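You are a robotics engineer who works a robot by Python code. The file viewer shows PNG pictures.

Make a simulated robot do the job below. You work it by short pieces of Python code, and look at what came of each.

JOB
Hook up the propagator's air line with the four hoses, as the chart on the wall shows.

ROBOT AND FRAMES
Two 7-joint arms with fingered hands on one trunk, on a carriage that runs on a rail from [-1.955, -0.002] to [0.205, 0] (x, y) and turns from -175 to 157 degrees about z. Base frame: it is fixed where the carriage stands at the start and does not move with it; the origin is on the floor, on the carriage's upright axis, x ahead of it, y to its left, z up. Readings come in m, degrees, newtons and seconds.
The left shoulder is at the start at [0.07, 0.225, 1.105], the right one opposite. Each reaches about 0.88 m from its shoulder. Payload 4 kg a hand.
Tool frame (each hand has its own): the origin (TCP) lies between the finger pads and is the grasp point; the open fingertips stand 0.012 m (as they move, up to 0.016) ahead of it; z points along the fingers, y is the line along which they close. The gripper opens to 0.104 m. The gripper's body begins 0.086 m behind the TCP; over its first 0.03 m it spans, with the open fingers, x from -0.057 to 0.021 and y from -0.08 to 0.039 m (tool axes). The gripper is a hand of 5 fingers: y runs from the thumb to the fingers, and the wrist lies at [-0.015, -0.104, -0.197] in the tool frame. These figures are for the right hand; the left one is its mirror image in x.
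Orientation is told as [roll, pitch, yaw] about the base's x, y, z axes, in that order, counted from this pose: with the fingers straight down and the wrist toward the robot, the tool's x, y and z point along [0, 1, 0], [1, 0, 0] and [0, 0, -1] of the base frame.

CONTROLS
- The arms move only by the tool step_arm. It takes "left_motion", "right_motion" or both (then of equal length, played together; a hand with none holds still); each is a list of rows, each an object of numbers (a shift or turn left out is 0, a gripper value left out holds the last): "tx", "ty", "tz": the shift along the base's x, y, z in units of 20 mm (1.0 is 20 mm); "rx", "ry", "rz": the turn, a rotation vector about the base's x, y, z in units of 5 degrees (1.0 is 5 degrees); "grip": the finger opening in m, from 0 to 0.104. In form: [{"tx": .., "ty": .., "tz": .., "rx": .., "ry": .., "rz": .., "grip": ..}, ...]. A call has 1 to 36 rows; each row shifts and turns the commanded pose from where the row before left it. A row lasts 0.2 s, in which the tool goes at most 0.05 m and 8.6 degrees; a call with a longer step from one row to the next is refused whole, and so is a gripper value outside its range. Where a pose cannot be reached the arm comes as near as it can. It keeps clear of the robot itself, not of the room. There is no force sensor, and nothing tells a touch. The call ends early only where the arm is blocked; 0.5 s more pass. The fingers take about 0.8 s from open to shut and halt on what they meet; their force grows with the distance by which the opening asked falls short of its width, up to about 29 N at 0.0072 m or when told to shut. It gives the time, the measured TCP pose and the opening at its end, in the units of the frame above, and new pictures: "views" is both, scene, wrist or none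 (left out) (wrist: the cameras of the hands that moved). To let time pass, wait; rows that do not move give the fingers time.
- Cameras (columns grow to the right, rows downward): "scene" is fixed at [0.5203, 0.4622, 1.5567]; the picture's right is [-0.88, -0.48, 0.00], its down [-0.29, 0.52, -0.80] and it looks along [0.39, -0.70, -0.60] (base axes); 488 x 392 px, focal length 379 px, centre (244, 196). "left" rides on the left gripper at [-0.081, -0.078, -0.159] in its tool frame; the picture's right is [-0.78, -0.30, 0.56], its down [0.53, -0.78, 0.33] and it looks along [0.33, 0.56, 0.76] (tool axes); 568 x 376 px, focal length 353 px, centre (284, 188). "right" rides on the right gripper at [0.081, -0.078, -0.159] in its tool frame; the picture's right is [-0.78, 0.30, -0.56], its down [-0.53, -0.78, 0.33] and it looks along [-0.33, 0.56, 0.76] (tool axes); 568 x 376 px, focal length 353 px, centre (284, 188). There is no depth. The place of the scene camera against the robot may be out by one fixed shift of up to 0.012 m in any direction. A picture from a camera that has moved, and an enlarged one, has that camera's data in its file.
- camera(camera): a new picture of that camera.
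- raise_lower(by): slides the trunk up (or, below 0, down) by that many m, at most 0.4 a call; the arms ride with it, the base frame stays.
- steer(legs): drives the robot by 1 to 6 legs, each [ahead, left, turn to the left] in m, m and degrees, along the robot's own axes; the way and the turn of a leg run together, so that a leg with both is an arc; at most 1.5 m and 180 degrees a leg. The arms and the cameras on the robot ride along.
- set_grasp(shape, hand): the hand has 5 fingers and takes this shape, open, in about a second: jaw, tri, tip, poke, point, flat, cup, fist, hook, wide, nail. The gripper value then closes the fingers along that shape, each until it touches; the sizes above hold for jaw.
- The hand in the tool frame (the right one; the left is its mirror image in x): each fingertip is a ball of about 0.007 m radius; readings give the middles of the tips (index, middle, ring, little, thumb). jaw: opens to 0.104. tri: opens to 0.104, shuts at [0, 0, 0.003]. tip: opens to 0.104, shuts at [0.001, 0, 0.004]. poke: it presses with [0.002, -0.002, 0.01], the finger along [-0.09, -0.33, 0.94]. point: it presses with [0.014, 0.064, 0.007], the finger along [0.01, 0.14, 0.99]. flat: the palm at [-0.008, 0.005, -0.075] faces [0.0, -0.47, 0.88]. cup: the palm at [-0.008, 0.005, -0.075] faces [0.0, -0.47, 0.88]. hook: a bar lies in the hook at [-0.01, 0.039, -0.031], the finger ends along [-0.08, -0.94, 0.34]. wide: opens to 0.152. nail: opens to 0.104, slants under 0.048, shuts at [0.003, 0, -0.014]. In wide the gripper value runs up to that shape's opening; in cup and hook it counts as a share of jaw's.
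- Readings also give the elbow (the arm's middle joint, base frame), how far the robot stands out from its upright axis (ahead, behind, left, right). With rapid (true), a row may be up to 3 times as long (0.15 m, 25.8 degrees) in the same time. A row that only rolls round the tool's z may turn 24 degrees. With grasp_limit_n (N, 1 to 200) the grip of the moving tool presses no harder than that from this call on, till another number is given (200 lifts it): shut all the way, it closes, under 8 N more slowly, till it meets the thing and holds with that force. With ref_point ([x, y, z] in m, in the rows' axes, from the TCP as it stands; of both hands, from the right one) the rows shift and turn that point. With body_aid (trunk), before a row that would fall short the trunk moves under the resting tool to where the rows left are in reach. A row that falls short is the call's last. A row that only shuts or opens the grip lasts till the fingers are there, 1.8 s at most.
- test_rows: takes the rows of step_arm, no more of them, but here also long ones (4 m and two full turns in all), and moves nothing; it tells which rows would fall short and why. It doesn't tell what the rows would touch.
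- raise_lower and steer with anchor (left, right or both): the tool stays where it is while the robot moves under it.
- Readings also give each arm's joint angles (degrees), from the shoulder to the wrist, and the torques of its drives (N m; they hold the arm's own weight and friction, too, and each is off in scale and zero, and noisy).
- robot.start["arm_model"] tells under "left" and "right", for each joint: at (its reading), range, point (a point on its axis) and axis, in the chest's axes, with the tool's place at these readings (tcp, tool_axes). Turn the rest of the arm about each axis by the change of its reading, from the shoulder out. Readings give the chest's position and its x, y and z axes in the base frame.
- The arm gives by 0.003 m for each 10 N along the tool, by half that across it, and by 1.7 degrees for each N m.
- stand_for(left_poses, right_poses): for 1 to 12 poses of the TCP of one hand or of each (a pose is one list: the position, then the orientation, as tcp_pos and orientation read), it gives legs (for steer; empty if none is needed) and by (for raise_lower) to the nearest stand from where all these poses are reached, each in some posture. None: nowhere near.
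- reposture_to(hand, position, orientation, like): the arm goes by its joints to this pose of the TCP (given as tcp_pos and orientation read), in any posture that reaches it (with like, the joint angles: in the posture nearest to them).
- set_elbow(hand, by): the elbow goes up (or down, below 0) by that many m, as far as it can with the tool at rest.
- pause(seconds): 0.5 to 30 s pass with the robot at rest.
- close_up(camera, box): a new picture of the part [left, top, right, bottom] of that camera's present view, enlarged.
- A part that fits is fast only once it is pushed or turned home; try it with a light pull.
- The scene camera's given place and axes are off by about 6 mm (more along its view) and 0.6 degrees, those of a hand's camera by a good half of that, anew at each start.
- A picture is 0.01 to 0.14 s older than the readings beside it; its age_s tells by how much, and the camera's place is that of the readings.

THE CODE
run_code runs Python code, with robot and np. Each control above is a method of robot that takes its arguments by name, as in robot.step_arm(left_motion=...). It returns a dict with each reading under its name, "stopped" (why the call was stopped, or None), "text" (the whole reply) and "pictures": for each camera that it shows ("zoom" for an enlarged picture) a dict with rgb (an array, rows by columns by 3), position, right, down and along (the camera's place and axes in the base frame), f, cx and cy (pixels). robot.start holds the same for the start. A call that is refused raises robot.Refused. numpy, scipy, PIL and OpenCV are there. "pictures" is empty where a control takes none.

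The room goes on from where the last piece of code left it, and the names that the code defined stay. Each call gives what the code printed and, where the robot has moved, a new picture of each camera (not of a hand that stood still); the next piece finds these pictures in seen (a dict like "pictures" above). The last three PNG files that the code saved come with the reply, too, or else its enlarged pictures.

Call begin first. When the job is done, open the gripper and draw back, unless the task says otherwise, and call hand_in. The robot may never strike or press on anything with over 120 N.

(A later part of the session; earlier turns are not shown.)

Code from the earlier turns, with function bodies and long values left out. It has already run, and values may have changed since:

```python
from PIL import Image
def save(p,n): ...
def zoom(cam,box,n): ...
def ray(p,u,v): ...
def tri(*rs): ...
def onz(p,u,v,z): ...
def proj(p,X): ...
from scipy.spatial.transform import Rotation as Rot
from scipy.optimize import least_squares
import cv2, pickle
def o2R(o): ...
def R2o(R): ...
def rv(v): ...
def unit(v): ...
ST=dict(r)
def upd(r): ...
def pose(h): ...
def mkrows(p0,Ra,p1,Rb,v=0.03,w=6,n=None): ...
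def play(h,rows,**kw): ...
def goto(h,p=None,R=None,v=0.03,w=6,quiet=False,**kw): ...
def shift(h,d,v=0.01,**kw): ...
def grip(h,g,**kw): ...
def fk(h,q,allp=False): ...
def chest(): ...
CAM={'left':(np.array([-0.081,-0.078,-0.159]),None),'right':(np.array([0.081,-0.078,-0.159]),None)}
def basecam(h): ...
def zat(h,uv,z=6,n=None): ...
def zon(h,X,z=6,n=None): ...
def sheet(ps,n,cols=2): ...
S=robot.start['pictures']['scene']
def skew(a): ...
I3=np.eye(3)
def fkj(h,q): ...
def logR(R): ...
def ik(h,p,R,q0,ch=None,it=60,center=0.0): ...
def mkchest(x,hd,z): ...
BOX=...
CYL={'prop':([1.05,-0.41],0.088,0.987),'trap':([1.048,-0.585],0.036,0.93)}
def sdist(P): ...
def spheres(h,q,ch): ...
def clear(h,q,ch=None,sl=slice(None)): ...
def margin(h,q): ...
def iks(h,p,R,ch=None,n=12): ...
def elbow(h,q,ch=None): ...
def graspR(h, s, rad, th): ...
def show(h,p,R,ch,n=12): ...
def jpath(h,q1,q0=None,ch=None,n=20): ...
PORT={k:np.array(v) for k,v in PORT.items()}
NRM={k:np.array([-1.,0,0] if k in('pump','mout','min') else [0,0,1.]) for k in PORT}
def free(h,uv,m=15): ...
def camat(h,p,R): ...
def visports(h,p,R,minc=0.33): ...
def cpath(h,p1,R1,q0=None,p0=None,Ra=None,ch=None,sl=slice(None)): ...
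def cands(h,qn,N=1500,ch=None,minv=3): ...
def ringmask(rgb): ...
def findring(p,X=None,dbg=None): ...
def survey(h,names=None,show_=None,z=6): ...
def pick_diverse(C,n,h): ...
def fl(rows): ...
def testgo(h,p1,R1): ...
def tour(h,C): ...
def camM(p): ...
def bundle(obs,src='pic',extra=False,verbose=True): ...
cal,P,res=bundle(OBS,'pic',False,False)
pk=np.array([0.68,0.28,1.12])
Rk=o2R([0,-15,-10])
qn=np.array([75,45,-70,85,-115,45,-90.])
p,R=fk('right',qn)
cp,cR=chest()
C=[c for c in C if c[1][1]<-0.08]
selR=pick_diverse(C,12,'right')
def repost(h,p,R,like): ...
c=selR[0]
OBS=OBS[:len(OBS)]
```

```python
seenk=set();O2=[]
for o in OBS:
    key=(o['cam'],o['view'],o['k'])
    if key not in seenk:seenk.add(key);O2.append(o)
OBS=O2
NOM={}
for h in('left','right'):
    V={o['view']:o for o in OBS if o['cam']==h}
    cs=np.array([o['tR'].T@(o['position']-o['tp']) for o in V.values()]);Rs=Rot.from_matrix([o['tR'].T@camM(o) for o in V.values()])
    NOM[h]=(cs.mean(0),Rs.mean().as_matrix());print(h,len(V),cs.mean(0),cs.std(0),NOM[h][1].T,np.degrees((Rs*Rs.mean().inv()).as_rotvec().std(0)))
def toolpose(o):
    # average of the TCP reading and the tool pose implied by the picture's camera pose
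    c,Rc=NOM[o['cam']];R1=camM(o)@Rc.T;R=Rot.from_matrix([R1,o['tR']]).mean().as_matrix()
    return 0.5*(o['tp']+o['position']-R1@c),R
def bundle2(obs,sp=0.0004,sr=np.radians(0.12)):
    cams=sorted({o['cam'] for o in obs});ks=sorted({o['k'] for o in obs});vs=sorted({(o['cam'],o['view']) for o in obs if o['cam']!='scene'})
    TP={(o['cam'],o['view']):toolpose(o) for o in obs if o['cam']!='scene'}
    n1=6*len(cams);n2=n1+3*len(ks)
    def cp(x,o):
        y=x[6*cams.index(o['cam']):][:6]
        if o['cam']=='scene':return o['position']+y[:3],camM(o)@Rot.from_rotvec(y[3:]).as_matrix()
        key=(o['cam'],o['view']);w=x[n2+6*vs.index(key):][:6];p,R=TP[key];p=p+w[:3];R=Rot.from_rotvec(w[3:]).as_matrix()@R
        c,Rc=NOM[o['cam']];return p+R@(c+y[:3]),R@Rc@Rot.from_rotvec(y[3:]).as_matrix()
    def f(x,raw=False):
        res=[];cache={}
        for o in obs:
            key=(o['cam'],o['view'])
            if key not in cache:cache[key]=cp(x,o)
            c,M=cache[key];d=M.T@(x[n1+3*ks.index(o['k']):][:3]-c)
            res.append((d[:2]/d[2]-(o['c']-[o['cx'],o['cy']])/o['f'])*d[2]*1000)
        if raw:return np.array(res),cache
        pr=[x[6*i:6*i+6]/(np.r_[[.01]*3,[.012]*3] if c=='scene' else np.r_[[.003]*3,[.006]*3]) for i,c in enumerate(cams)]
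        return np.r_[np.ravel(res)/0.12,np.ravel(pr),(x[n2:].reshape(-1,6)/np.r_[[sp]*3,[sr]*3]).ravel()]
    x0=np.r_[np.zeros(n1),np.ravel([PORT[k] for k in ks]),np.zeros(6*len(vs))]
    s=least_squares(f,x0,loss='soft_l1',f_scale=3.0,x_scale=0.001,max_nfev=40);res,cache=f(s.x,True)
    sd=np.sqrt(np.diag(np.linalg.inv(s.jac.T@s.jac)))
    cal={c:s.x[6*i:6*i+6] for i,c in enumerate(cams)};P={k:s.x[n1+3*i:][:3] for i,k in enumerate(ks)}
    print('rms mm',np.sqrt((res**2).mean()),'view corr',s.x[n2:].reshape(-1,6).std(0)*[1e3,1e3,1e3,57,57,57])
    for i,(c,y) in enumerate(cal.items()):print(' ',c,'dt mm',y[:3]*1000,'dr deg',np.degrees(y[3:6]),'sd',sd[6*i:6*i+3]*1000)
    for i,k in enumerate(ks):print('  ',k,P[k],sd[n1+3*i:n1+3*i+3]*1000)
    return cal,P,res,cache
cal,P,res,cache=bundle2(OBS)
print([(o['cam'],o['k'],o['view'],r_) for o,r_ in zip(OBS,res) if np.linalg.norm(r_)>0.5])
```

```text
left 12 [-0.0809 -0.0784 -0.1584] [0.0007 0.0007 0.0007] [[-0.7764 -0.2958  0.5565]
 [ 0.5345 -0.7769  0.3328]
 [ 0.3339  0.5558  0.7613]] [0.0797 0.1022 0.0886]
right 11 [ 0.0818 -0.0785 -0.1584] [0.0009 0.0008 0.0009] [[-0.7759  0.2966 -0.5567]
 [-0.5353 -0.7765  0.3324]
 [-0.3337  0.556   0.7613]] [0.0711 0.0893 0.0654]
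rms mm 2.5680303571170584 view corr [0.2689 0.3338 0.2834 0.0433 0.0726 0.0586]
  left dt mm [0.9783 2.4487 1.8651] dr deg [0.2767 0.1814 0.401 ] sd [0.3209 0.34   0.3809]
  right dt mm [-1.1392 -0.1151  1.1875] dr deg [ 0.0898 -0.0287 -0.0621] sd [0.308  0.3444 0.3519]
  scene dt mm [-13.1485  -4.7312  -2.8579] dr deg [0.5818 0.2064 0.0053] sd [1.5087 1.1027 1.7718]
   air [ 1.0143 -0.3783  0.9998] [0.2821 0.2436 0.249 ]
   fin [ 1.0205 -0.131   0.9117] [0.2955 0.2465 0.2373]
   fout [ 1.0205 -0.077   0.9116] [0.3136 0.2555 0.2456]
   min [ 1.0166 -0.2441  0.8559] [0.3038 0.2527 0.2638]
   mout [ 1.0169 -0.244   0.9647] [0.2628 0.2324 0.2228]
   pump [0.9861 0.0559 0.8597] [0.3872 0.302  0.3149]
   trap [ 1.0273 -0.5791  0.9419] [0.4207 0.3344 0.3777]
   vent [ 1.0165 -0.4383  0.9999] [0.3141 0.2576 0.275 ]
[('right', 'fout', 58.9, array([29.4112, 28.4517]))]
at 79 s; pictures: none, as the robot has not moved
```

```python
OBS=[o for o,r_ in zip(OBS,res) if np.linalg.norm(r_)<0.6]
cal,P,res,cache=bundle2(OBS);PORT.update(P)
for h in('left','right'):
    c,Rc=NOM[h];CAM[h]=(c+cal[h][:3],Rc@Rot.from_rotvec(cal[h][3:]).as_matrix())
SC=(S['position']+cal['scene'][:3],camM(S)@Rot.from_rotvec(cal['scene'][3:]).as_matrix())
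RING={}
for k in PORT:
    ob=[o for o in OBS if o['k']==k]
    n0=NRM[k];e1=np.array([0,1,0.]);e2=np.cross(n0,e1)
    def f(x):
        n=unit(n0+x[0]*e1+x[1]*e2);out=[]
        for i,o in enumerate(ob):
            c,M=cache[(o['cam'],o['view'])];uv=o['cont'][::4]
            d=np.c_[(uv-[o['cx'],o['cy']])/o['f'],np.ones(len(uv))]@M.T
            X=c+d*(((PORT[k]-c)@n)/(d@n))[:,None]-PORT[k];X=X-x[4+2*i]*e1-x[5+2*i]*e2
            w=abs(unit(PORT[k]-c)@n)
            out.append((np.linalg.norm(X,axis=1)-x[2])*1000*w)
        return np.concatenate(out)
    s=least_squares(f,np.r_[0,0,0.011,0,np.zeros(2*len(ob))],x_scale=0.001,loss='soft_l1',f_scale=0.1)
    n=unit(n0+s.x[0]*e1+s.x[1]*e2);RING[k]=(n,s.x[2]);print(k,len(ob),n,round(s.x[2]*1000,2),np.sqrt((s.fun**2).mean()).round(3),'yaw',np.degrees(np.arctan2(-n[1],-n[0])).round(1))
print(PORT['fin']-PORT['fout'],PORT['mout']-PORT['min'])
pickle.dump(dict(PORT=PORT,CAM=CAM,NOM=NOM,SC=SC,RING=RING),open('cal.pkl','wb'))
```

```text
rms mm 0.040258259763663255 view corr [0.2501 0.3203 0.2741 0.0406 0.0751 0.0621]
  left dt mm [1.0113 2.3726 1.6874] dr deg [0.2775 0.1827 0.4074] sd [0.3199 0.3392 0.3799]
  right dt mm [-1.1738 -0.2864  1.1004] dr deg [ 0.1064 -0.0302 -0.0574] sd [0.3064 0.3422 0.3509]
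  scene dt mm [-13.5766  -4.5286  -2.4204] dr deg [0.5718 0.1906 0.0122] sd [1.5061 1.1003 1.7686]
   air [ 1.0144 -0.3784  0.9998] [0.2809 0.2428 0.2479]
   fin [ 1.0206 -0.1309  0.9116] [0.2948 0.2457 0.2358]
   fout [ 1.0206 -0.0769  0.9116] [0.3131 0.2545 0.2441]
   min [ 1.0168 -0.2441  0.8557] [0.3031 0.2521 0.2621]
   mout [ 1.0169 -0.244   0.9647] [0.2619 0.2317 0.2216]
   pump [0.9863 0.056  0.8595] [0.3872 0.3005 0.3123]
   trap [ 1.0274 -0.5793  0.9418] [0.419 0.332 0.376]
   vent [ 1.0166 -0.4384  0.9998] [0.3128 0.2566 0.2738]
pump 10 [-0.9998  0.0182 -0.0121] 9.51 0.135 yaw -1.0
fout 19 [0.0082 0.009  0.9999] 9.26 0.126 yaw -132.5
fin 21 [0.0116 0.0118 0.9999] 9.26 0.132 yaw -134.5
mout 23 [-1.      0.0023  0.0065] 9.8 0.2 yaw -0.1
min 19 [-0.9999  0.0017  0.0132] 9.85 0.123 yaw -0.1
air 15 [ 0.0216 -0.0024  0.9998] 9.33 0.119 yaw 173.6
vent 11 [ 0.0221 -0.0059  0.9997] 9.33 0.088 yaw 165.1
trap 8 [ 0.0203 -0.0121  0.9997] 9.43 0.169 yaw 149.3
[ 0.0001 -0.054   0.    ] [0.0002 0.0001 0.1089]
at 79 s; pictures: none, as the robot has not moved
```

```python
def fixcam(p):
    if p['cam']=='scene': c,M=SC
    else:
        tp,R=toolpose(p);p['TP'],p['TR']=tp,R;c=tp+R@CAM[p['cam']][0];M=R@CAM[p['cam']][1]
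    q=dict(p);q['raw']=(p['position'],camM(p));q.update(position=c,right=M[:,0],down=M[:,1],along=M[:,2]);return q
def basecam(h):
    if h=='scene': c,M=SC;return dict(position=c,right=M[:,0],down=M[:,1],along=M[:,2],f=379.2,cx=244.,cy=196.)
    return camat(h,*pose(h))
def Z(h,X,z=6,n=None): return fixcam(zon(h,X,z,n))
def full(h,n=None):
    p=dict(robot.camera(camera=h)['pictures'][h]);p['cam']=h
    if h!='scene':p['tp'],p['tR']=pose(h)
    if n:save(p,n)
    return fixcam(p)
def go(h,p=None,R=None,minc=0.03,sl=slice(None),**kw):
    p0,Ra=pose(h);p=p0 if p is None else np.array(p,float);R=Ra if R is None else R
    qq,e,mm,cl=cpath(h,p,R,sl=sl);ok,t=testgo(h,p,R)
    if cl[0]<minc or not ok: print('NOT MOVED',qq,e,mm,cl,t[:600]);raise RuntimeError('no go')
    return goto(h,p,R,**kw)
Sc=basecam('scene')
PL={n:onz(Sc,*uv,0.83) for n,uv in dict(yL=(192,328),bL=(235,292),gL=(268,353),rL=(311,332),yR=(293,185),bR=(324,173),rR=(352,198),gR=(357,212)).items()}
print(PL)
for h,k in(('left','yL'),('right','yR')):
    p=PL[k]+[0,0,0.11];print(h,cpath(h,p,o2R([0,0,0])),testgo(h,p,o2R([0,0,0]))[1][:300]);show(h,PL[k],o2R([0,0,0]),chest())
```

```text
{'yL': array([0.8453, 0.0728, 0.83  ]), 'bL': array([ 0.812 , -0.0587,  0.83  ]), 'gL': array([0.6735, 0.0462, 0.83  ]), 'rL': array([ 0.613 , -0.0431,  0.83  ]), 'yR': array([ 0.8657, -0.5469,  0.83  ]), 'bR': array([ 0.7988, -0.669 ,  0.83  ]), 'rR': array([ 0.6708, -0.5699,  0.83  ]), 'gR': array([ 0.6374, -0.506 ,  0.83  ])}
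left (array([  90.9,   27.6,  -85.9,   91.2, -122.6,   78.3, -114.2]), np.float64(0.0), 18, (0.109, 'pump', 'i1')) every row is in reach
left fingertips at the last pose, as now bent (base frame): [[0.858, 0.065, 0.938], [0.858, 0.082, 0.938], [0.836, 0.098, 0.997], [0.835, 0.11, 1.003], [0.827, 0.073, 0.939]]
    [ 83.  27. -93.  90.  48. -69.  72.] m 46 elb [0.58 0.36 1.06] (0.025, 'table', 't1') (0.103, 'table', 'base')
    [  87.   27.  -99.   90. -129.   66. -105.] m 35 elb [0.58 0.36 1.08] (0.025, 'table', 't1') (0.103, 'table', 'base')
    [ 57.  21. -56.  90.  28. -85.  51.] m 30 elb [0.55 0.33 0.94] (0.025, 'table', 't1') (0.103, 'table', 'base')
    [ 45.   9. -35.  90.  12. -91.  35.] m 24 elb [0.52 0.27 0.88] (0.025, 'table', 't1') (0.056, 'table', 'fore')
    [ 38.  -6. -17.  90.  -6. -92.  17.] m 17 elb [0.49 0.18 0.85] (0.025, 'table', 't1') (0.033, 'table', 'fore')
right (array([-61.4, 123.2,  42.4,  58.1, 122.2, -43. , -11. ]), np.float64(0.0), 5, (0.056, 'prop', 'i1')) every row is in reach
right fingertips at the last pose, as now bent (base frame): [[0.881, -0.537, 0.936], [0.881, -0.555, 0.936], [0.857, -0.571, 0.995], [0.856, -0.582, 1.002], [0.846, -0.547, 0.937]]
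    [ 54.  53. -34.  56.  65. -61. -11.] m 54 elb [ 0.45 -0.49  0.99] (0.025, 'table', 't1') (0.103, 'table', 'base')
    [ 48.  42.  -6.  56.  45. -72. -19.] m 43 elb [ 0.47 -0.45  0.95] (0.025, 'table', 't1') (0.098, 'table', 'fore')
    [ 52.  24.  27.  56.  14. -82. -36.] m 33 elb [ 0.52 -0.37  0.93] (0.025, 'table', 't1') (0.069, 'table', 'upper')
    [ 85.   7.  98.  56. 126.  68. 106.] m 30 elb [ 0.6  -0.29  1.07] (0.025, 'table', 't1') (0.103, 'table', 'base')
    [  48.   37.    4.   56. -144.   76.  157.] m 15 elb [ 0.48 -0.43  0.94] (0.025, 'table', 't1') (0.088, 'table', 'fore')
at 79 s; pictures: scene
```

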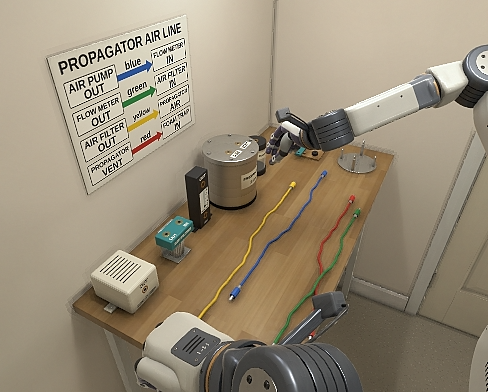

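```python
pr=np.array([0.76,-0.5,1.05])
go('right',pr+[0,0,0.05],o2R([0,0,0]))
qs=iks('right',pr,o2R([0,0,0]),n=20)
for q in qs:print(np.round(q),np.round(elbow('right',q),2),jpath('right',q))
q,e=ik('right',pr,o2R([0,0,0]),[70,65,-50,75,80,-65,0]);print(q,e,jpath('right',q))
if jpath('right',q)[0][0]>0.08: repost('right',pr,o2R([0,0,0]),q)
go('left',PL['yL']+[-0.04,0.03,0.11],o2R([0,0,0]))
```

```text
right at [ 0.7584 -0.4989  1.1019] [-0.2, -0.2, 0.4] err mm [-1.6  1.1  1.9] deg 0.49 q [-25.1, 111.7, 38.0, 84.2, 103.8, -65.5, 7.7]
[105.  77. -83.  88.  86. -75.  11.] [ 0.36 -0.55  1.13] ((0.161, 'misc', 'little'), array([ 0.6794, -0.604 ,  1.0139]), array([ 0.76  , -0.4984,  1.1032]))
[-31. 107.  40.  88.  99. -62.  10.] [ 0.34 -0.55  1.2 ] ((0.165, 'prop', 'i1'), array([ 0.758, -0.5  ,  1.05 ]), array([ 0.7601, -0.4984,  1.1015]))
[-19. 115.  19.  88. 109. -53.   8.] [ 0.34 -0.53  1.24] ((0.165, 'prop', 'i1'), array([ 0.758, -0.5  ,  1.05 ]), array([ 0.7614, -0.4967,  1.1015]))
[ 66.  71. -33.  88.  73. -88.   8.] [ 0.39 -0.54  1.07] ((0.165, 'prop', 'i1'), array([ 0.6832, -0.5998,  1.0263]), array([ 0.76  , -0.4984,  1.1027]))
[137.   1. 123.  88.  77.  58.  98.] [ 0.51 -0.25  1.35] ((0.029, 'wall2', 'm1'), array([ 0.1094, -0.8725,  0.8853]), array([ 0.7654, -0.4984,  1.5507]))
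[112.  -7.  92.  88. 105.  86.  98.] [ 0.59 -0.2   1.23] ((0.021, 'wall2', 'm1'), array([ 0.2624, -0.8855,  0.9548]), array([ 0.77  , -0.4984,  1.4999]))
[ 108.   78.  -87.   88.  -94.   74. -169.] [ 0.36 -0.55  1.13] ((0.158, 'prop', 'i1'), array([ 0.758 , -0.7274,  1.05  ]), array([ 0.7934, -0.4288,  1.3223]))
[ -29.  108.   37.   88.  -81.   61. -170.] [ 0.34 -0.54  1.2 ] ((0.159, 'prop', 'i1'), array([ 0.758 , -0.6127,  1.05  ]), array([ 0.867 , -0.3859,  1.3444]))
[ 77.4869  74.4485 -48.9853  87.9399  78.4572 -82.2964   9.6421] 1.703588416801385e-06 ((0.165, 'prop', 'i1'), array([ 0.6833, -0.5999,  1.0247]), array([ 0.76  , -0.4984,  1.1029]))
right repost [0.7605, -0.5009, 1.0504] [0.0, 0.2, -0.1] [73.3, 73.7, -44.3, 87.9, 77.2, -82.9, 9.3]
left at [0.804  0.1008 0.9423] [-0.1, 0.0, -0.1] err mm [-1.3 -2.   2.3] deg 0.14 q [68.5, 29.1, -57.1, 102.7, -138.2, 95.6, -124.1]
at 88 s; pictures: scene, right, left
```

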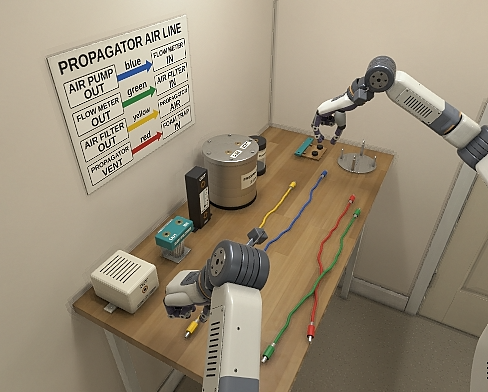

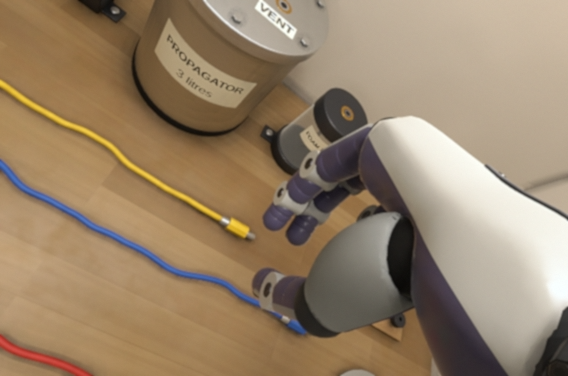

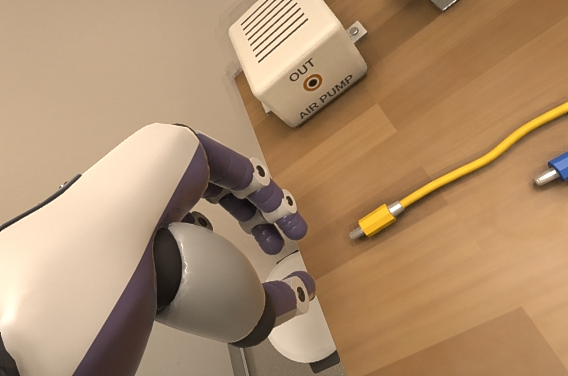

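```python
V=[Z('left',PL['yL'])]
go('left',PL['yL']+[-0.04,0.07,0.07],o2R([25,10,10]));V.append(Z('left',PL['yL']))
go('left',PL['yL']+[-0.03,0.06,0.07],o2R([-35,-10,-20]));V.append(Z('left',PL['yL']))
V.append(Z('scene',PL['yL']))
sheet(V,'a.png')
```

```text
left at [0.8066 0.1444 0.8994] [24.9, 9.9, 10.2] err mm [ 1.3  1.6 -0.6] deg 0.26 q [85.2, 23.4, -84.2, 87.4, -128.7, 104.2, -121.9]
left at [0.8136 0.1327 0.9001] [-34.8, -9.9, -19.8] err mm [-1.7 -0.1  0.1] deg 0.32 q [59.7, 50.6, -59.6, 95.2, -90.5, 42.5, -159.2]
at 92 s; pictures: scene, left, a.png
```

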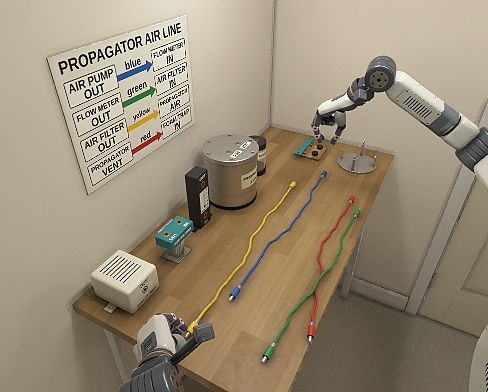

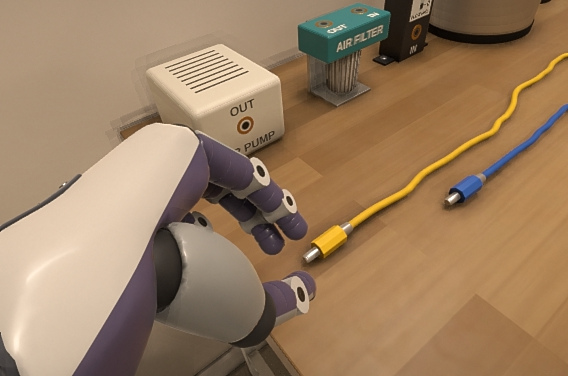

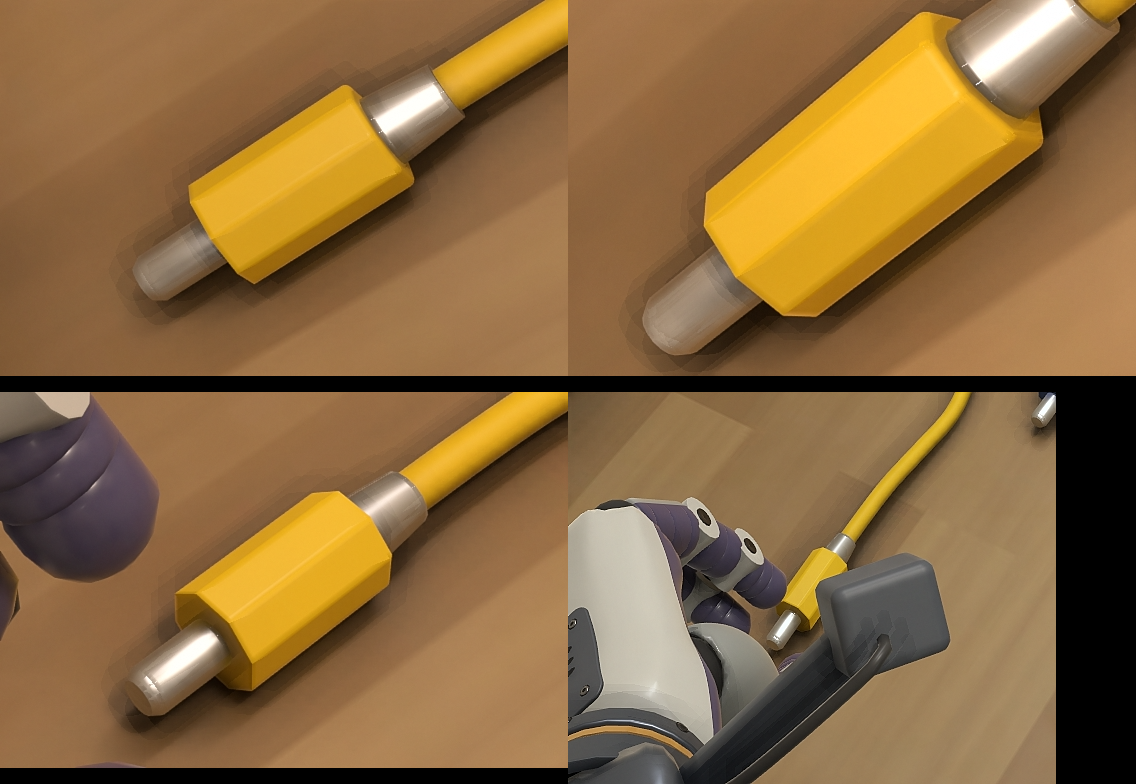

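```python
def cmask(rgb,col):
    hsv=cv2.cvtColor(np.asarray(rgb).astype(np.float32)/255,cv2.COLOR_RGB2HSV);H,Sa,Vv=hsv[...,0],hsv[...,1],hsv[...,2]
    m={'y':(H>30)&(H<60)&(Sa>0.72)&(Vv>0.3),'b':(H>195)&(H<240)&(Sa>0.42)&(Vv>0.12),'g':(H>80)&(H<165)&(Sa>0.3)&(Vv>0.1),'r':((H<12)|(H>345))&(Sa>0.6)&(Vv>0.2)}[col]
    return cv2.morphologyEx(m.astype(np.uint8),cv2.MORPH_OPEN,np.ones((3,3),np.uint8))
GEO=dict(R=0.0097,L=0.026,rs=0.004,Ls=0.013,bev=0.0006)
def frame(s,up):
    s=unit(s);u=unit(np.array(up)-s*(s@np.array(up)));return np.array([s,np.cross(u,s),u]).T
ANG=np.radians(22.5+45*np.arange(8))
def bodypts(g):
    o=[]
    for x,r_ in((g['L']/2,g['R']-g['bev']),(g['L']/2-g['bev'],g['R']),(-g['L']/2+g['bev'],g['R']),(-g['L']/2,g['R']-g['bev'])):
        o.append(np.c_[np.full(8,x),r_*np.cos(ANG),r_*np.sin(ANG)])
    return np.concatenate(o)
def projN(p,X):
    d=np.asarray(X)-p['position'];z=d@p['along'];return np.c_[p['cx']+p['f']*(d@p['right'])/z,p['cy']+p['f']*(d@p['down'])/z]
from scipy.spatial import ConvexHull
def hulld(uv,pts):
    eq=ConvexHull(uv).equations;return (pts@eq[:,:2].T+eq[:,2]).max(1)
def bodycont(p,col,c):
    m=cmask(p['rgb'],col);n,lab,st,cen=cv2.connectedComponentsWithStats(m);uv=proj(p,c);sc=p['f']/((c-p['position'])@p['along'])
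    dt=cv2.distanceTransform(m,cv2.DIST_L2,3);best=None
    for i in range(1,n):
        th=dt[lab==i].max()/sc
        if st[i,4]<30:continue
        cost=np.linalg.norm(cen[i]-uv)/sc+(0 if th>0.0048 else 0.03)
        if best is None or cost<best[0]:best=(cost,i)
    i=best[1];cs,_=cv2.findContours((lab==i).astype(np.uint8),cv2.RETR_EXTERNAL,cv2.CHAIN_APPROX_NONE);ct=max(cs,key=len)[:,0,:]
    H,W=m.shape;ok=(ct[:,0]>1)&(ct[:,0]<W-2)&(ct[:,1]>1)&(ct[:,1]<H-2)
    return ct[ok]+0.5,cen[i]+0.5
def fitplug(ps,col,c,F,geo=False,prior=None,conts=None,scales=(2.0,0.6,0.2)):
    conts=conts or [bodycont(p,col,c)[0] for p in ps];c=np.array(c,float)
    def un(x):
        g=dict(GEO)
        if geo:g['R']+=x[6];g['L']+=x[7]
        return c+x[:3],F@Rot.from_rotvec(x[3:6]).as_matrix(),g
    def f(x):
        cc,FF,g=un(x);X=bodypts(g)@FF.T+cc;o=[]
        for p,ct in zip(ps,conts):
            sc=p['f']/((cc-p['position'])@p['along']);o.append((hulld(projN(p,X),ct)+0.5)/sc*1000)
        return np.concatenate(o)
    x=np.zeros(8 if geo else 6);w=[np.ones(len(ct)) for ct in conts];w=np.concatenate(w)
    for s_ in scales:
        for it in range(3):
            r_=f(x);w=1/(1+(r_/np.where(r_>0,3*s_,s_))**2)
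            g=lambda x:np.r_[f(x)*w,(prior(*un(x)[:2]) if prior else []),x[3:6]*0.3]
            x=least_squares(g,x,x_scale=np.r_[[.001]*3,[.05]*3,[.001]*2][:len(x)],max_nfev=20).x
    r_=f(x);cc,FF,g=un(x)
    return cc,FF,g,(round(float((np.abs(r_)<0.25).mean()),2),round(float(np.median(np.abs(r_))),3))
def overlay(p,c,F,g=None,ports=()):
    g=g or GEO;im=np.array(p['rgb']).astype(np.uint8).copy()
    def poly(X,col,closed=True):cv2.polylines(im,[np.round((projN(p,X)-.5)*16).astype(np.int32)],closed,col,1,cv2.LINE_AA,4)
    t=np.linspace(0,2*np.pi,40)
    if c is not None:
        X=bodypts(g)@F.T+c;hv=ConvexHull(projN(p,X)).vertices;poly(X[hv],(255,0,255))
        Xs=np.concatenate([np.c_[np.full(40,x),r_*np.cos(t),r_*np.sin(t)] for x,r_ in((g['L']/2,g['rs']),(g['L']/2+g['Ls']-.001,g['rs']),(g['L']/2+g['Ls'],g['rs']-.001))])@F.T+c
        poly(Xs[ConvexHull(projN(p,Xs)).vertices],(0,255,255))
    for k in ports:
        X0=PORT[k] if isinstance(k,str) else k[0];n=NRM[k] if isinstance(k,str) else k[1];e1=np.array([0,1.,0]);e2=np.cross(n,e1)
        poly(X0+0.0095*(np.cos(t)[:,None]*e1+np.sin(t)[:,None]*e2),(0,255,0));poly(np.array([X0,X0+n*0.06]),(0,255,0),False)
    return im
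c0,er=tri(*[ray(p,*bodycont(p,'y',PL['yL'])[1]) for p in V[:3]]);print(c0,er)
c,F,g,q_=fitplug(V[:3],'y',c0,frame([-0.1,1,0],[0,0,1]),geo=True);print(c,F,g,q_)
sheet([overlay(p,c,F,g) for p in V],'a.png')
```

```text
[0.8455 0.0715 0.8284] [0.0006, 0.0005, 0.0002]
[0.8462 0.0717 0.8267] [[-0.0524 -0.9978  0.0399]
 [ 0.9977 -0.054  -0.0402]
 [ 0.0422  0.0377  0.9984]] {'R': np.float64(0.008411968412287947), 'L': np.float64(0.026072934357673085), 'rs': 0.004, 'Ls': 0.013, 'bev': 0.0006} (0.5, 0.251)
at 92 s; pictures: a.png
```

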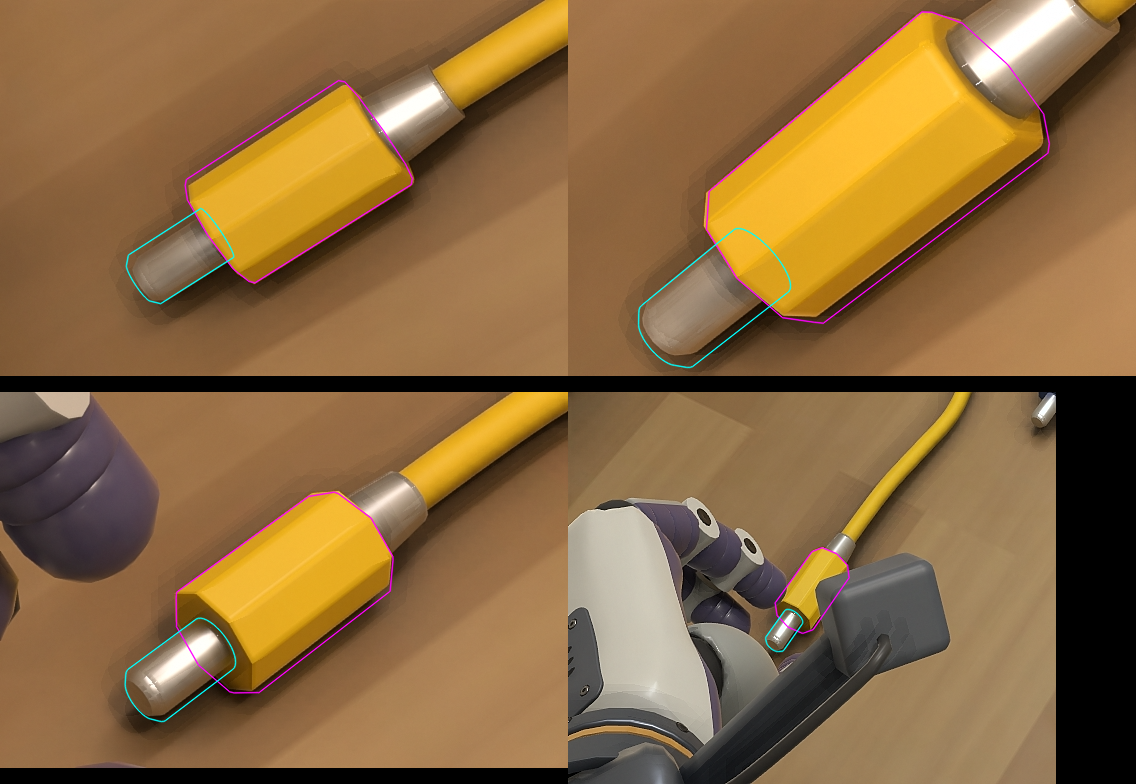

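```python
conts=[bodycont(p,'y',c)[0] for p in V[:3]]
def un(x):
    g=dict(GEO);g['R']=x[6];g['L']=x[7];g['bev']=x[8];return c+x[:3],F@Rot.from_rotvec(x[3:6]).as_matrix(),g
def f(x):
    cc,FF,g=un(x);o=[]
    for i,(p,ct) in enumerate(zip(V,conts)):
        X=bodypts(g)@FF.T+cc+x[9+2*i]*p['right']+x[10+2*i]*p['down']
        sc=p['f']/((cc-p['position'])@p['along']);o.append((hulld(projN(p,X),ct)+0.5)/sc*1000)
    return np.concatenate(o)
x=np.r_[np.zeros(6),0.0082,0.026,0.0005,np.zeros(6)]
for s_ in(1,.4,.15,.1,.07):
    r_=f(x);w=1/(1+(r_/np.where(r_>0,3*s_,s_))**2)
    x=least_squares(lambda x:np.r_[f(x)*w,x[9:]*1000*.3],x,x_scale=np.r_[[.001]*3,[.05]*3,[.001]*9]).x
cc,FF,g=un(x);print(cc,FF,g,x[9:]*1000,np.median(np.abs(f(x))))
g['rs']=0.0035;g['Ls']=0.012
sheet([overlay(p,cc+x[9+2*i]*p['right']+x[10+2*i]*p['down'],FF,g) for i,p in enumerate(V[:3])],'a.png')
```

```text
[0.8463 0.0716 0.8267] [[-0.0366 -0.9992 -0.0137]
 [ 0.9993 -0.0365 -0.0078]
 [ 0.0073 -0.0139  0.9999]] {'R': np.float64(0.007938858217138368), 'L': np.float64(0.025986191449139426), 'rs': 0.004, 'Ls': 0.013, 'bev': np.float64(0.0002990824967359972)} [ 0.3576  0.474  -0.302  -0.2399 -0.1467 -0.2535] 0.03613089128976263
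at 92 s; pictures: a.png
```

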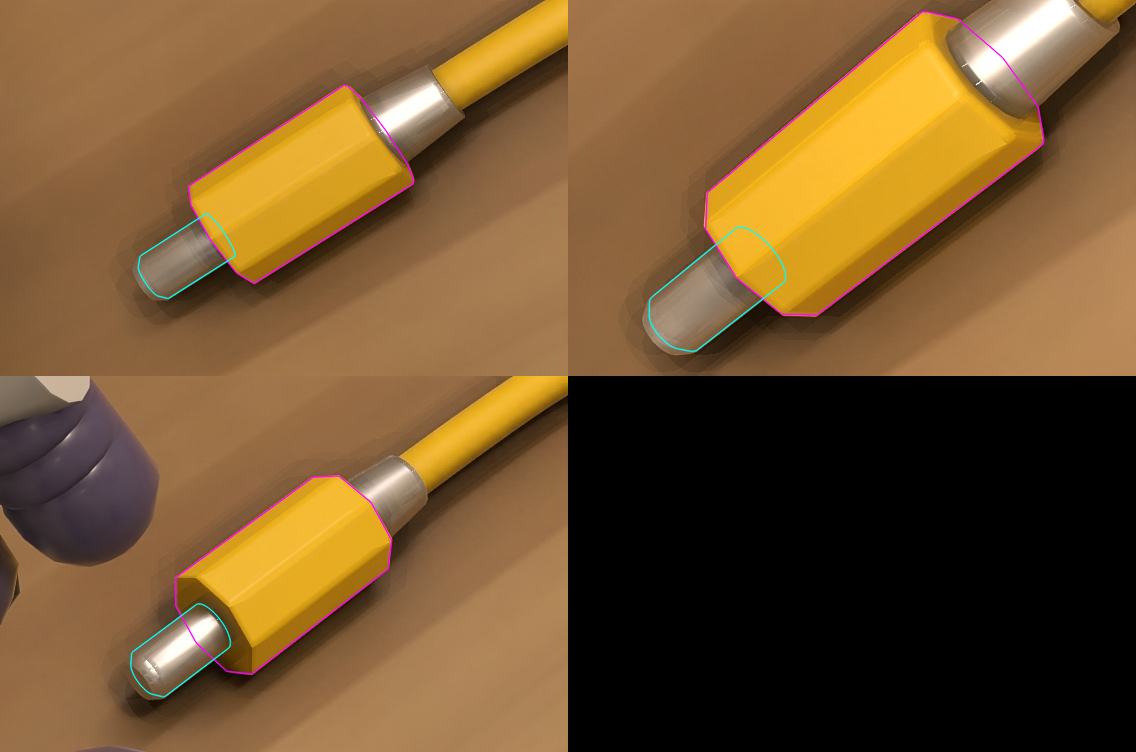

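```python
GEO.update(R=0.00795,L=0.026,bev=0.0003,rs=0.0035,Ls=0.013);ZP=0.8267
BOX['table'][1][2]=0.8195
G0=np.array([0,0,0.0035])
def locate(h,col,guess,s,n=None,z=5,flat=True):
    p=Z(h,guess,z);ct,cen=bodycont(p,col,np.array(guess));c0=onz(p,*cen,ZP)
    if np.linalg.norm(cen-[284,188])>90 or z!=6: p=Z(h,c0,6);ct,cen=bodycont(p,col,c0);c0=onz(p,*cen,ZP)
    best=None
    for a in(-25,0,25):
        pr=lambda c,F:np.r_[(c[2]-ZP)*1000*(10 if flat else 1),F[2,0]*(100 if flat else 10),F[2,1]*20]
        o=fitplug([p],col,c0,frame(rv([0,0,a])@unit(s),[0,0,1]),prior=pr,conts=[ct])
        if best is None or o[3][1]<best[3][1]:best=o
    c,F,g,q_=best;print(h,col,'c',c,'s',F[:,0],'roll',round(np.degrees(F[2,1]),1),q_)
    im=overlay(p,c,F)
    if n:Image.fromarray(im).save(n)
    return c,F,im
for h in('left','right'): upd(robot.set_grasp(shape='tip',hand=h));grip(h,0.04)
def topR(s):
    a=np.degrees(np.arctan2(s[1],s[0]))-90
    a=(a+90)%180-90;return o2R([0,0,a])
go('left',cc+[0,0,0.07],topR(FF[:,0]));go('left',cc+[0,0,0.035])
cL,FL,i1=locate('left','y',cc,FF[:,0])
go('right',PL['yR']+[-0.02,-0.01,0.11],o2R([0,0,0]))
cR_,FR,i2=locate('right','y',PL['yR'],[0,-1,0])
sheet([i1,i2],'a.png')
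```

```text
opening 0.0361 [[0.0003, 0.0263, 0.0039], [0.0098, -0.0031, -0.047], [0.0242, -0.007, -0.0547], [0.036, -0.0083, -0.0622], [0.0002, -0.0276, 0.0026]]
opening 0.0398 [[0.0002, 0.0269, 0.0048], [-0.0089, -0.0044, -0.0463], [-0.0249, -0.0071, -0.055], [-0.037, -0.0076, -0.0619], [-0.0005, -0.0288, 0.0028]]
left at [0.8467 0.0692 0.8953] [-0.3, -0.2, 1.9] err mm [ 0.4 -2.4 -1.4] deg 0.41 q [78.7, 26.2, -76.4, 91.0, -133.6, 81.9, -115.3]
left at [0.8469 0.0726 0.8619] [-0.2, -0.2, 1.9] err mm [0.6 1.  0.2] deg 0.1 q [76.0, 26.5, -78.3, 90.5, -136.1, 78.9, -114.2]
left y c [0.8465 0.0721 0.8267] s [-0.0348  0.9994  0.0007] roll -0.1 (0.84, 0.033)
right at [ 0.8441 -0.5585  0.9424] [0.1, 0.1, 0.0] err mm [-1.6 -1.6  2.4] deg 0.14 q [69.2, 61.7, -46.7, 61.5, 73.5, -69.8, -7.3]
right y c [ 0.868  -0.5451  0.8267] s [ 0.0286 -0.9996  0.0011] roll -0.7 (0.84, 0.112)
at 102 s; pictures: scene, right, left, a.png
```

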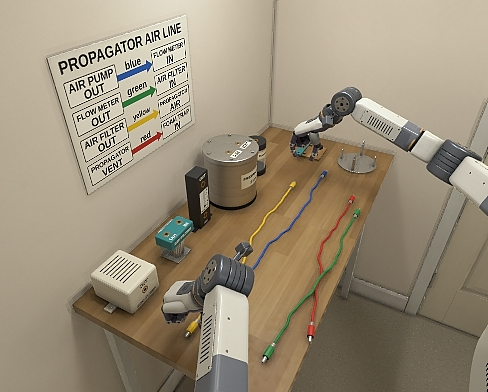

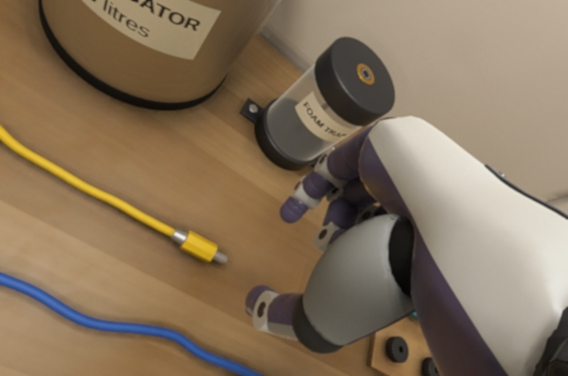

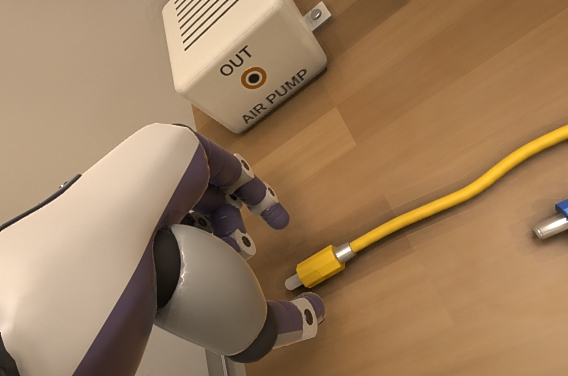

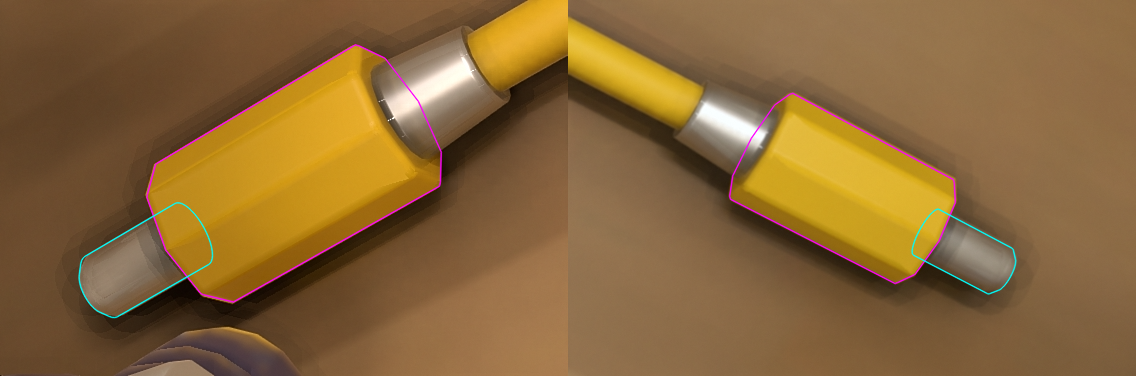

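```python
def best_pose(h):
    p=full(h);return p['TP'],p['TR']
def fine(h,p,R=None,v=0.01,w=3):
    p0,Ra=best_pose(h)
    r=play(h,mkrows(p0,Ra,p,Ra if R is None else R,v,w));p1,Rb=best_pose(h)
    print(h,'fine err mm',np.round((p1-p)*1000,1),'deg',np.round(np.degrees(logR(Rb@(Ra if R is None else R).T)),1));return r
def tcpfor(X,R): return np.array(X)-R@G0
RR=topR(FR[:,0]);RL=topR(FL[:,0])
go('right',cR_+[0,0,0.03],RR);grip('right',0.032);grip('left',0.032)
fine('right',tcpfor(cR_+[0,0,0.0012],RR),RR);fine('left',tcpfor(cL+[0,0,0.0012],RL),RL)
a1=Z('left',cL,4);a2=Z('right',cR_,4)
grip('left',0.0);grip('right',0.0)
sheet([a1,a2,Z('left',cL,4),Z('right',cR_,4)],'a.png')
```

```text
right at [ 0.8686 -0.544   0.8566] [-0.2, 0.1, 1.4] err mm [ 0.6  1.1 -0.1] deg 0.33 q [62.0, 56.5, -47.0, 56.2, 72.8, -60.3, -10.3]
opening 0.027 [[0.0017, 0.0202, 0.0039], [-0.0092, -0.004, -0.0481], [-0.0255, -0.0068, -0.0557], [-0.0363, -0.0079, -0.0618], [-0.0006, -0.0198, 0.0011]]
opening 0.0274 [[-0.0004, 0.0201, 0.0038], [0.0095, -0.0043, -0.048], [0.0247, -0.0066, -0.0558], [0.0373, -0.0083, -0.0617], [0.0006, -0.0192, 0.0027]]
right fine err mm [-0.3 -0.1  0.8] deg [ 0.  -0.5  0.3]
left fine err mm [-1.1  2.9  1.6] deg [ 0.3  0.  -0.2]
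opening 0.0087 [[-0.0012, 0.0128, 0.0044], [0.0086, -0.0044, -0.0525], [0.0254, -0.0064, -0.0613], [0.0363, -0.0084, -0.0663], [-0.0002, -0.0097, 0.0023]]
opening 0.0105 [[0.0003, 0.0149, 0.0043], [-0.0098, -0.0031, -0.0474], [-0.0246, -0.0068, -0.0552], [-0.0363, -0.0079, -0.0618], [-0.0001, -0.0156, 0.003]]
at 109 s; pictures: scene, right, left, a.png
```

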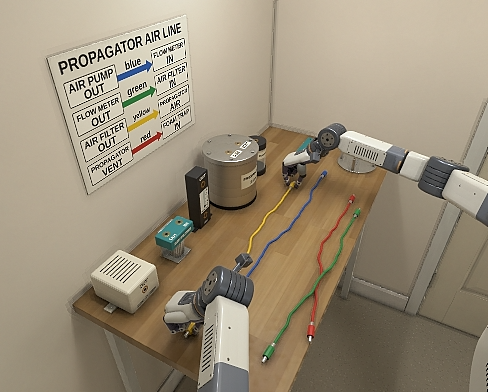

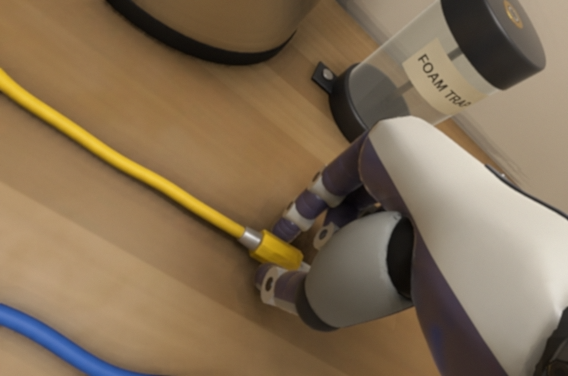

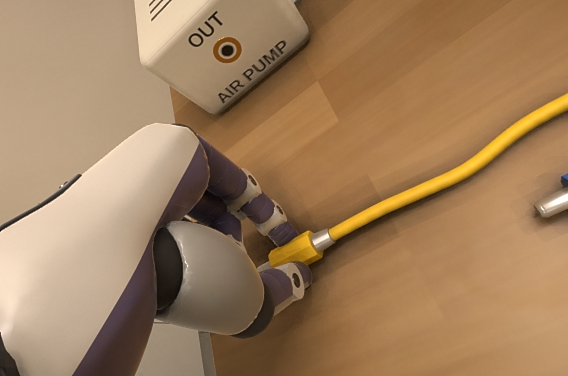

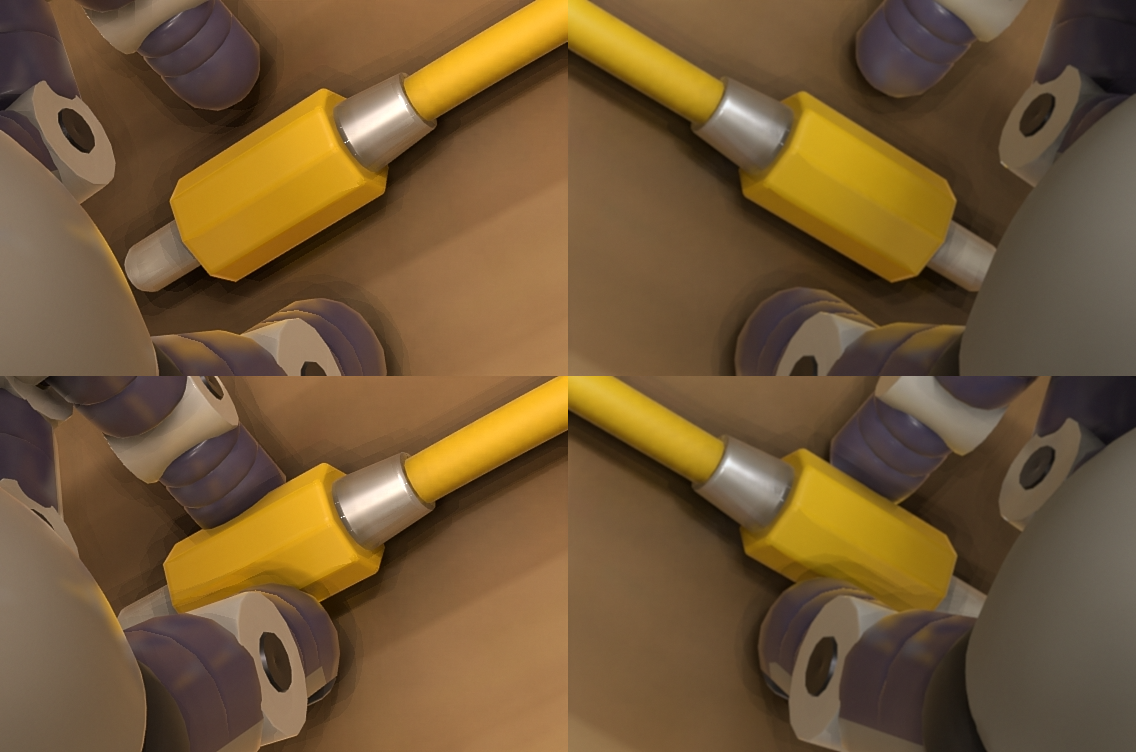

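```python
def pause(t=0.5): return upd(robot.pause(seconds=t))
pause(1)
for h in('left','right'):print(h,ST[h+'_opening'],ST[h+'_fingertips'],ST[h+'_tcp_pos'])
def both(dl,dr,n):
    rl=mkrows(np.zeros(3),I3,np.array(dl,float),I3,n=n);rr=mkrows(np.zeros(3),I3,np.array(dr,float),I3,n=n)
    return upd(robot.step_arm(left_motion=fl(rl),right_motion=fl(rr)))
both([0,0,0.02],[0,0,0.02],4);pause(0.5)
for h in('left','right'):print(h,ST[h+'_opening'],ST[h+'_fingertips'],ST[h+'_tcp_pos'])
def inhand(h,col,s,z=4.5,n=None,cT=None):
    tp,R=pose(h);c0=tp+R@(G0 if cT is None else cT);p=Z(h,c0,z);tp,R=p['TP'],p['TR'];c0=tp+R@(G0 if cT is None else cT)
    ct,cen=bodycont(p,col,c0);best=None
    for a in(-20,0,20):
      for ro in (0,22):
        F0=frame(R@rv([0,a,0])@unit(s),R[:,1])@rv([ro,0,0])
        o=fitplug([p],col,c0,F0,conts=[ct],prior=lambda c,F:np.r_[((c-c0)@R[:,1])*1000*0.3,(F[:,0]@R[:,1])*3])
        if best is None or o[3][0]>best[3][0]:best=o
    c,F,g,q_=best;cT=R.T@(c-tp);FT=R.T@F
    print(h,'in hand c mm',np.round(cT*1000,1),'s',FT[:,0],'side',FT[:,2],q_)
    im=overlay(p,c,F)
    if n:Image.fromarray(im).save(n)
    return cT,FT,im
o1=inhand('left','y',[1,0,0]);o2=inhand('right','y',[-1,0,0]);sheet([o1[2],o2[2]],'a.png')
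```

```text
left 0.0087 [[-0.0012, 0.0128, 0.0044], [0.0088, -0.0011, -0.0586], [0.0251, -0.004, -0.0659], [0.0369, -0.0066, -0.0713], [-0.0002, -0.0097, 0.0023]] [0.846, 0.0749, 0.8329]
right 0.0063 [[0.0008, 0.0103, 0.0037], [-0.0086, -0.003, -0.0541], [-0.0243, -0.0068, -0.062], [-0.0358, -0.0074, -0.068], [0.0005, -0.0111, 0.0031]] [0.8668, -0.5452, 0.8325]
left 0.0082 [[-0.0012, 0.0128, 0.0044], [0.0088, -0.0011, -0.0586], [0.0251, -0.004, -0.0659], [0.0369, -0.0066, -0.0713], [-0.0031, -0.0112, 0.0034]] [0.8474, 0.0733, 0.8523]
right 0.0063 [[0.0008, 0.0103, 0.0037], [-0.0088, -0.0014, -0.0591], [-0.0241, -0.0039, -0.0665], [-0.0367, -0.005, -0.0695], [0.0005, -0.0111, 0.0031]] [0.8672, -0.5449, 0.8487]
left in hand c mm [-3.9  1.6  5.3] s [ 0.9853 -0.1681 -0.0314] side [0.169  0.9852 0.0288] (0.46, 0.407)
right in hand c mm [ 0.3 -0.   4.7] s [-0.999   0.0443  0.0059] side [0.0444 0.9988 0.0184] (0.44, 0.583)
at 112 s; pictures: scene, right, left, a.png
```

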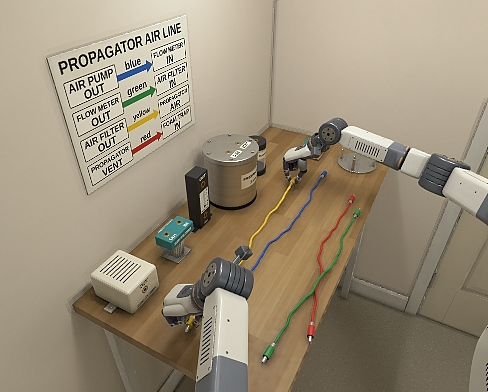

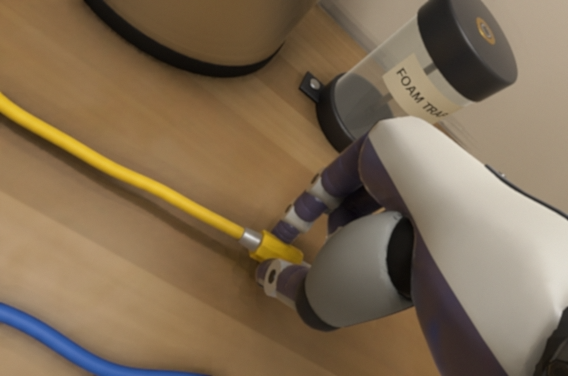

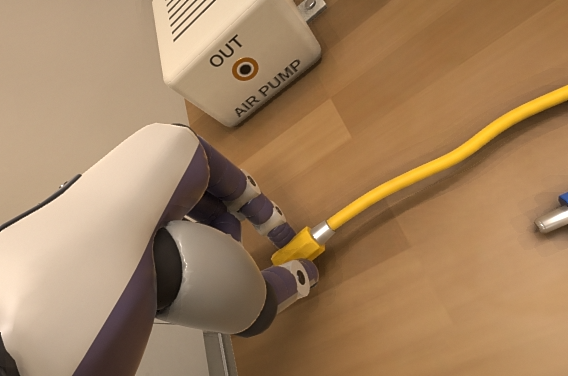

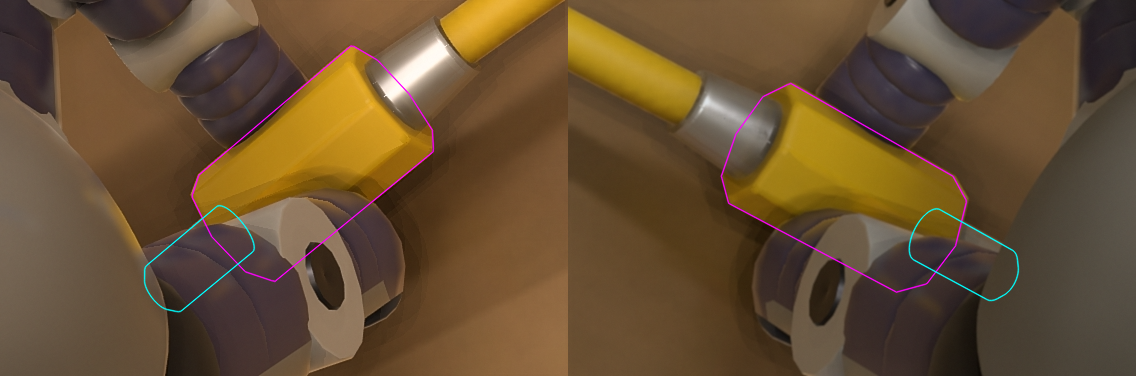

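```python
both([-0.02,0,0.11],[-0.03,0,0.113],8);pause(0.5)
for h in('left','right'):print(h,ST[h+'_opening'],ST[h+'_fingertips'],ST[h+'_tcp_pos'])
zat('scene',(240,240),2,'a.png')
```

```text
left 0.0081 [[-0.0012, 0.0128, 0.0044], [0.0088, -0.0011, -0.0586], [0.0251, -0.004, -0.0659], [0.0369, -0.0066, -0.0713], [0.0013, -0.0104, 0.0015]] [0.8242, 0.0749, 0.9633]
right 0.0062 [[0.0008, 0.0103, 0.0037], [-0.0088, -0.0014, -0.0591], [-0.0241, -0.0039, -0.0665], [-0.0367, -0.005, -0.0695], [0.0002, -0.012, 0.0018]] [0.8373, -0.5461, 0.963]
at 116 s; pictures: scene, right, left, a.png
```

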